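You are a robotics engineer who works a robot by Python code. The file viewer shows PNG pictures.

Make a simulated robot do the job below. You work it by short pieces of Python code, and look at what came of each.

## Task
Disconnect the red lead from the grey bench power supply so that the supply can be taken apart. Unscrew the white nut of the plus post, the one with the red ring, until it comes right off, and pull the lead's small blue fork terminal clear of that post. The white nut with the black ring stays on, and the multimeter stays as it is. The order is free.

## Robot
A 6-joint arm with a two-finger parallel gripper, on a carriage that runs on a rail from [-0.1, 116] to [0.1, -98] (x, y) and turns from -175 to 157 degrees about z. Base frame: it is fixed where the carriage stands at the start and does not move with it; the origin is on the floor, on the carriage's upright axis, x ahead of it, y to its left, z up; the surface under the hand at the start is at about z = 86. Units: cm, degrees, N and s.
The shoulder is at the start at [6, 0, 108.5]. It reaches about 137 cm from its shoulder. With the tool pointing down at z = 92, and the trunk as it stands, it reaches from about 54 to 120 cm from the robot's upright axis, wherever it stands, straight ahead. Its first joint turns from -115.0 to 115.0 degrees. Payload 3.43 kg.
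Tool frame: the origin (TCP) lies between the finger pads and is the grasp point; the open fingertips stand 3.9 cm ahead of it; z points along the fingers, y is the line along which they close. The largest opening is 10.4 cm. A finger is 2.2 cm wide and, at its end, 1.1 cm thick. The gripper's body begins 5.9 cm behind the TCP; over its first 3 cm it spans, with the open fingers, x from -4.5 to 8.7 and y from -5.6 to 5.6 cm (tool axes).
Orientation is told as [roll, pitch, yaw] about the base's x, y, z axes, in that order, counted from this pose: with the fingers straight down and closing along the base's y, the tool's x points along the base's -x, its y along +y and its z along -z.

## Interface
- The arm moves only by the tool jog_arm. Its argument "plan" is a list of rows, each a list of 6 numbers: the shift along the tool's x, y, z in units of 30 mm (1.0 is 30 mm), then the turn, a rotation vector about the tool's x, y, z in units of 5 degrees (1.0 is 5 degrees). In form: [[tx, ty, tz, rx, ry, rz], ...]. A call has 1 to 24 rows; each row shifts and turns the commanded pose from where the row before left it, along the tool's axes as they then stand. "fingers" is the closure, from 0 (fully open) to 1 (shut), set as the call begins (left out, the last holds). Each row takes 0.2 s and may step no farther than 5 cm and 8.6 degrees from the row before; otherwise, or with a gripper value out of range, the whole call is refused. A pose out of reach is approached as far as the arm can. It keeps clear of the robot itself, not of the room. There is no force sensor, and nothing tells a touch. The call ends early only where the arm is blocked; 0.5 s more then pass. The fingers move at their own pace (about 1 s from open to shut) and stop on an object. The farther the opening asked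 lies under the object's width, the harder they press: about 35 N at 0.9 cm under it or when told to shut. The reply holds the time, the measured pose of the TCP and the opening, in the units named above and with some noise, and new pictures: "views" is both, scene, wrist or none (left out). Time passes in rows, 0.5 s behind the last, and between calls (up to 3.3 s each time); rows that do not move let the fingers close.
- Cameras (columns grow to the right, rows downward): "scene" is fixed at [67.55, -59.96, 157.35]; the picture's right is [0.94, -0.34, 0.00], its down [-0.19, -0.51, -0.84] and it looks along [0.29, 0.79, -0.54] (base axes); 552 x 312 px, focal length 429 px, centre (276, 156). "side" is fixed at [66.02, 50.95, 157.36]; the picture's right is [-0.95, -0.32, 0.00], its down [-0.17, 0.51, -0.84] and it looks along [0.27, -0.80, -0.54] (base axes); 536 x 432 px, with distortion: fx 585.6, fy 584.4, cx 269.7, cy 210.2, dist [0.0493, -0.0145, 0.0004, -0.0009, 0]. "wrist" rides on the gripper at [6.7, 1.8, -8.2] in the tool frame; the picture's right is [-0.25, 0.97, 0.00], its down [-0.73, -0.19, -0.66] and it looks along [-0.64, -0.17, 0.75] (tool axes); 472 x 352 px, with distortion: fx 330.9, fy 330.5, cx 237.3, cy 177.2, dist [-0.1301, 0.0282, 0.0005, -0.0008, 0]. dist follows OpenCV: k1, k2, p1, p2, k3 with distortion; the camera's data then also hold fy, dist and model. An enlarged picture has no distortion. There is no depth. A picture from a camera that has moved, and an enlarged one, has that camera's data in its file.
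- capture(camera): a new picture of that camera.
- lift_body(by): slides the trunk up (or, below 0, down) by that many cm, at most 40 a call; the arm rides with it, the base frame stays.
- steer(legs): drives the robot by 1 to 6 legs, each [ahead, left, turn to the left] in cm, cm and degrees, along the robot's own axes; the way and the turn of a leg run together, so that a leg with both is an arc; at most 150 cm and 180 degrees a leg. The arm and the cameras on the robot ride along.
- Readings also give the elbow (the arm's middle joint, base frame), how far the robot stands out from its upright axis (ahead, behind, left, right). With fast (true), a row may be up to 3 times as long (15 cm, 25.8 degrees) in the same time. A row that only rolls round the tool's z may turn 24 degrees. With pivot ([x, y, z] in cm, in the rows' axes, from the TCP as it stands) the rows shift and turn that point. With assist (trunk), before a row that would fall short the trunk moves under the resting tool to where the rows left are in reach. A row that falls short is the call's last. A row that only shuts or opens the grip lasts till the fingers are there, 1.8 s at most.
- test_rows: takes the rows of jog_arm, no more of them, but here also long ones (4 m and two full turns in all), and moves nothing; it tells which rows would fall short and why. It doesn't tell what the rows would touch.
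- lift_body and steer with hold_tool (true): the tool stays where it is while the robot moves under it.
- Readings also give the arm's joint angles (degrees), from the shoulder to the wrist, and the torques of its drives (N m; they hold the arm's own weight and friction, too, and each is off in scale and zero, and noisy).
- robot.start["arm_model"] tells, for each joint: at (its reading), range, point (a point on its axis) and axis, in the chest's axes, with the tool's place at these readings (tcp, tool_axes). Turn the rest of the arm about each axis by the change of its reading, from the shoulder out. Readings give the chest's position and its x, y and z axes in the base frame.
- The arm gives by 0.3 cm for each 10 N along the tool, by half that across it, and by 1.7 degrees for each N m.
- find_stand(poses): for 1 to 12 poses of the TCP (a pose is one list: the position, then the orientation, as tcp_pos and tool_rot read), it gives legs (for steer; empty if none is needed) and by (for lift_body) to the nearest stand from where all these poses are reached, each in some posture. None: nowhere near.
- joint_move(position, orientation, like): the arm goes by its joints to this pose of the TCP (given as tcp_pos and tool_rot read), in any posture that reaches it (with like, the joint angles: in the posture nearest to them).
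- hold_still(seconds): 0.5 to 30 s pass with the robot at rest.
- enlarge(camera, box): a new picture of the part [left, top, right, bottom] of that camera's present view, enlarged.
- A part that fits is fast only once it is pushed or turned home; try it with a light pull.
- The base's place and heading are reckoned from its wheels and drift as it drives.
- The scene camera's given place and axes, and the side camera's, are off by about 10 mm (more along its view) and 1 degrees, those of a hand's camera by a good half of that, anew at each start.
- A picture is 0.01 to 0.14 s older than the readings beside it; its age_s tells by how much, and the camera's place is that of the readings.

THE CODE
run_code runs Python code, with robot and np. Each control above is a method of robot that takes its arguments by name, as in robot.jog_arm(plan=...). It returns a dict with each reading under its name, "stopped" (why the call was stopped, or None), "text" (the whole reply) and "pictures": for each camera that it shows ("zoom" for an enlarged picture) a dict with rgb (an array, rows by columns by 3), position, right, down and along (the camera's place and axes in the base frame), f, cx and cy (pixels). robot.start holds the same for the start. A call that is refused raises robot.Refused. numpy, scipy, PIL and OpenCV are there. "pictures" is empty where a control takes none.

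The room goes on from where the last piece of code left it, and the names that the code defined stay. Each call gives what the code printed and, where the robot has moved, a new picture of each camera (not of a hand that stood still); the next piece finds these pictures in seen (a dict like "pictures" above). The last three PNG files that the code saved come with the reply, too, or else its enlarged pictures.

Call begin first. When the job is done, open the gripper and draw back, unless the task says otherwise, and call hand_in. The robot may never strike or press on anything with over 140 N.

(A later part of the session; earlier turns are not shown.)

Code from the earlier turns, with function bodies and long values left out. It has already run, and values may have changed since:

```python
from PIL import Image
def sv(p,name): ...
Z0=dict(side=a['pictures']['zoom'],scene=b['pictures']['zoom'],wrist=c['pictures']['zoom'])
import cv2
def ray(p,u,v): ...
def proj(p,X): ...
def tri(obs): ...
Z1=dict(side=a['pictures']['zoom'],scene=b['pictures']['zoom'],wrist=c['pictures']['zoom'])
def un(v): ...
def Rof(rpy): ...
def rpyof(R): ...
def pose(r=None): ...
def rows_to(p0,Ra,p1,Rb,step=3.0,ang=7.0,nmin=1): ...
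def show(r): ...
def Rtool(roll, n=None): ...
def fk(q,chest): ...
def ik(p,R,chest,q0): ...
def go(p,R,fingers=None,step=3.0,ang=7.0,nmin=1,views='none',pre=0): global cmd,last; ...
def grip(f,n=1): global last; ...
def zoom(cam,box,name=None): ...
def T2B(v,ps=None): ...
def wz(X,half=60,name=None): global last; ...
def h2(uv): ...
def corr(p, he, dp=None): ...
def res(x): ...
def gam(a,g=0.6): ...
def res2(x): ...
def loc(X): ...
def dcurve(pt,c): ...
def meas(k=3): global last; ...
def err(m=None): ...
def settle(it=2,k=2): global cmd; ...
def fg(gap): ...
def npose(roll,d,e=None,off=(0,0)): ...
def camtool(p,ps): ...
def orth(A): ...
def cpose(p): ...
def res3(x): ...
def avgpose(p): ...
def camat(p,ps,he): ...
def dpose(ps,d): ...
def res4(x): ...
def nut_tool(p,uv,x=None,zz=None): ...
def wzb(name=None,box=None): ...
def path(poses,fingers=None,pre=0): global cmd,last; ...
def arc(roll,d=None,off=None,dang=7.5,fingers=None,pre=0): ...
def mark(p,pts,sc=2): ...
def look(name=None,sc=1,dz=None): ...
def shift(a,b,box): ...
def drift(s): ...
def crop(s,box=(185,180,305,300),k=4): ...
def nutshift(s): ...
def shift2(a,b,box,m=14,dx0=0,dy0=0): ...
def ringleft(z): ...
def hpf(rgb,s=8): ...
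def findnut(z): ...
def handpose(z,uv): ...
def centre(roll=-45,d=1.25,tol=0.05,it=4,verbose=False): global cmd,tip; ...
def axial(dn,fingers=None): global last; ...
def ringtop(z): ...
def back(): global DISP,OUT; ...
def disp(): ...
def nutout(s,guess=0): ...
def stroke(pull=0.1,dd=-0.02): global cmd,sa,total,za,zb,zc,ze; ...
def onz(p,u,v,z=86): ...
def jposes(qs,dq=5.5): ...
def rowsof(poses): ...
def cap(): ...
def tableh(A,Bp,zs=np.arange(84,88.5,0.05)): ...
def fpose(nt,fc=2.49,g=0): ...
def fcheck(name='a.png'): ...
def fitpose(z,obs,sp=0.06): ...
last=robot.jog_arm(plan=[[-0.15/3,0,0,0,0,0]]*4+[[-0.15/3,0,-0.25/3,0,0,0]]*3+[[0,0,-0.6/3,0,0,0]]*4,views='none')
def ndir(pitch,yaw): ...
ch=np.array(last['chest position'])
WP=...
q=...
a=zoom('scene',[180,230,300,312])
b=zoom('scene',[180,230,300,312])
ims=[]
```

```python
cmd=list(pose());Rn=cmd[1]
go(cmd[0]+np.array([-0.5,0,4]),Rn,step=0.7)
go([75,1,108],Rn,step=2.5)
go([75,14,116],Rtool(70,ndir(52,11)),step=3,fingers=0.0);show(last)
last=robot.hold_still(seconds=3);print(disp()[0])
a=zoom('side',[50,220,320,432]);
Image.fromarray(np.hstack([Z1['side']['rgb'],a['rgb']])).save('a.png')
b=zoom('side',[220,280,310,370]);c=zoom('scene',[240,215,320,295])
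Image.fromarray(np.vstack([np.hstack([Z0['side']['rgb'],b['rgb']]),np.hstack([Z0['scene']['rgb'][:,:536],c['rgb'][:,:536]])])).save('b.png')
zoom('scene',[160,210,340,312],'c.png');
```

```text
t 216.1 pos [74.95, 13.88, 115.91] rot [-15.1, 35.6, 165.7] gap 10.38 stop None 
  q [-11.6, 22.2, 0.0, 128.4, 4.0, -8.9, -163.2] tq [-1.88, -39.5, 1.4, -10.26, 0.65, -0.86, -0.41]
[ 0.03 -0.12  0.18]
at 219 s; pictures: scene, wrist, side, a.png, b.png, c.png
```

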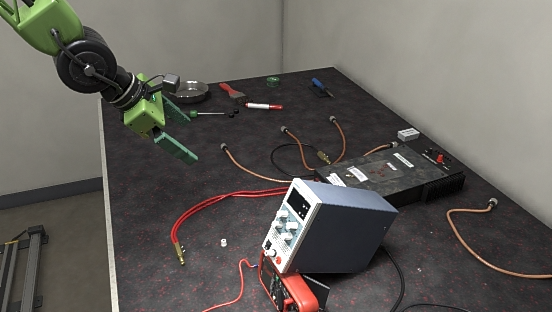

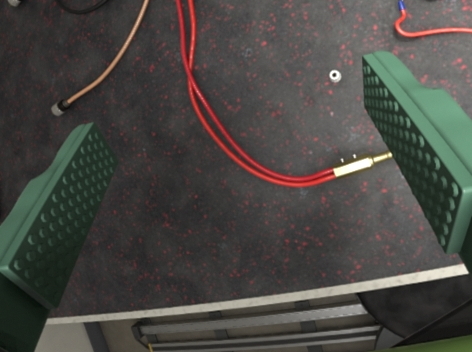

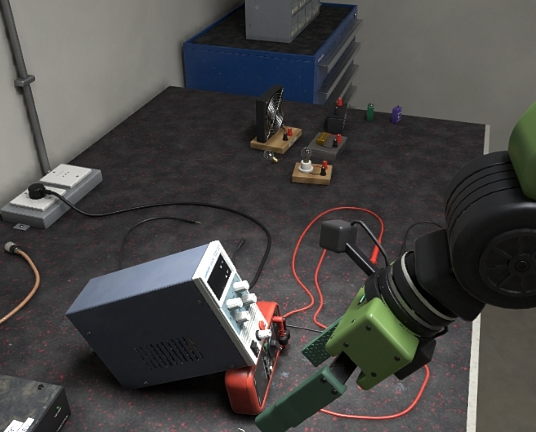

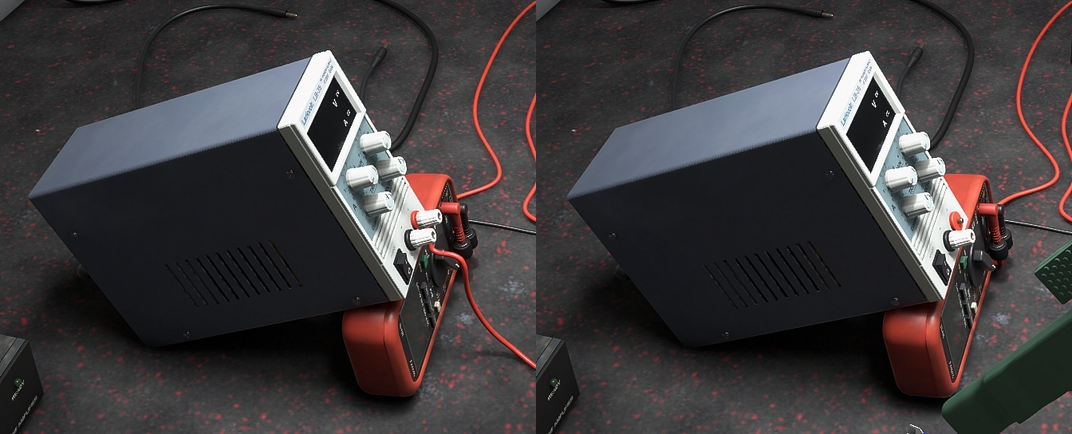

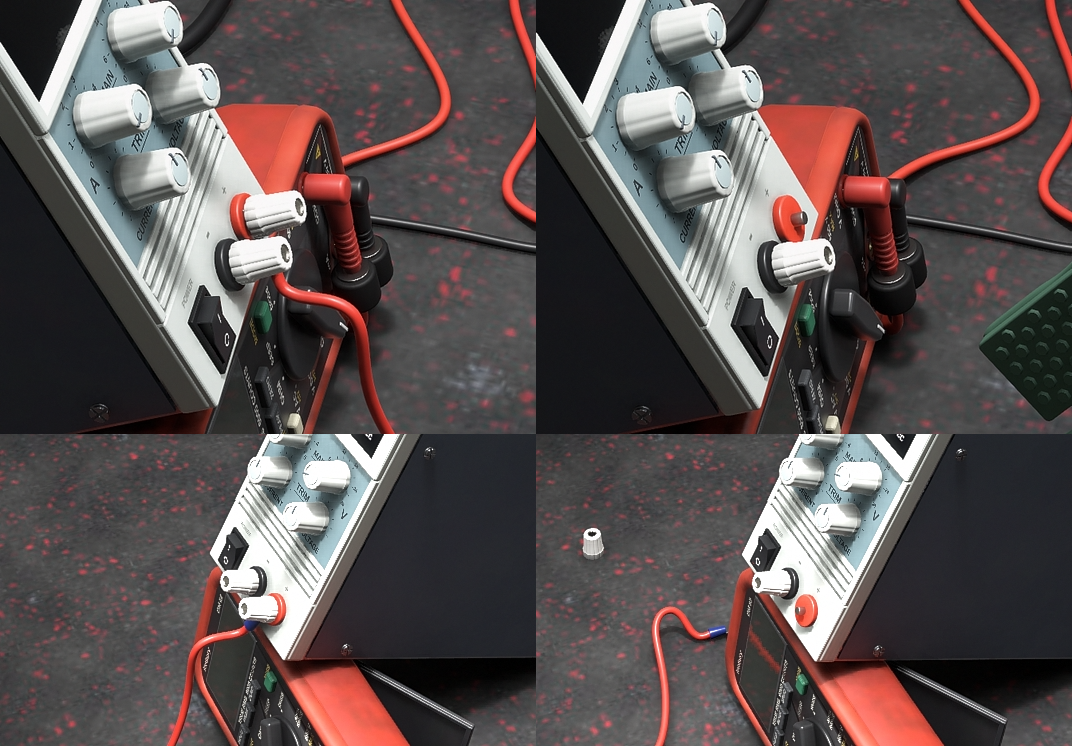

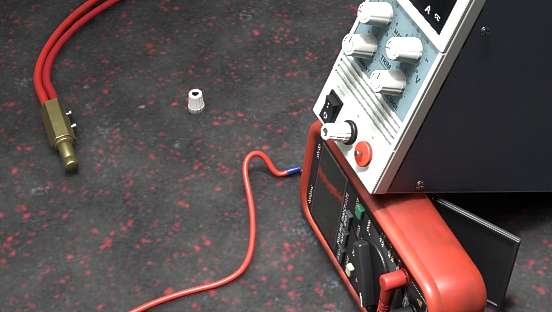

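```python
go([74,24,120],Rtool(70,ndir(45,18)),step=3);show(last)
last=robot.hold_still(seconds=3)
s=zoom('side',[200,340,320,432],'a.png');c=zoom('scene',[215,230,305,281],'b.png')
print(disp()[0], onz(s,*np.array([190,415]),86.4))
```

```text
t 220.3 pos [74.14, 23.84, 119.9] rot [-18.5, 41.8, 170.4] gap 10.38 stop None 
  q [-19.8, 20.5, 0.0, 127.1, 8.6, -12.8, -167.0] tq [-1.84, -38.35, 1.77, -14.06, 0.68, -0.98, -0.51]
[ 0.03 -0.12  0.18] [86.86  1.53 86.4 ]
at 223 s; pictures: scene, wrist, side, a.png, b.png
```

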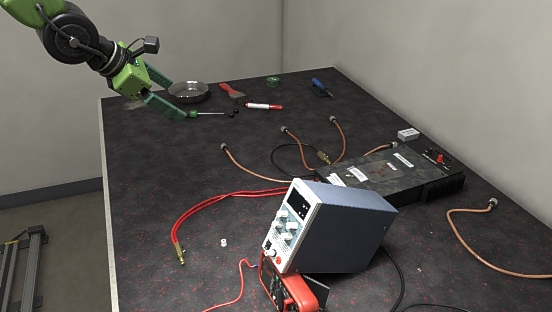

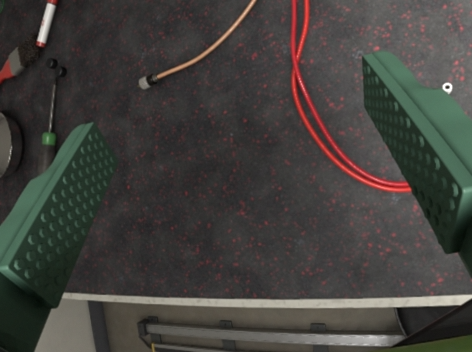

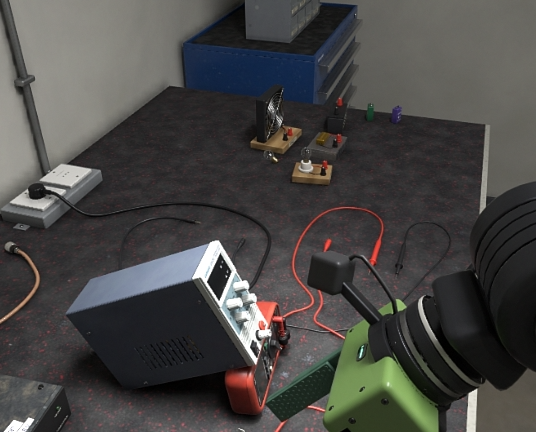

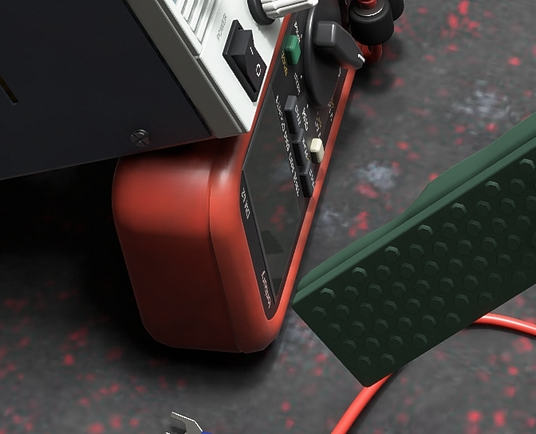

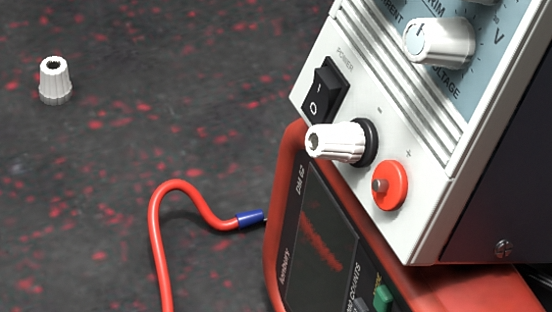

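Request:
hand_in()

```text
Handed in.
```

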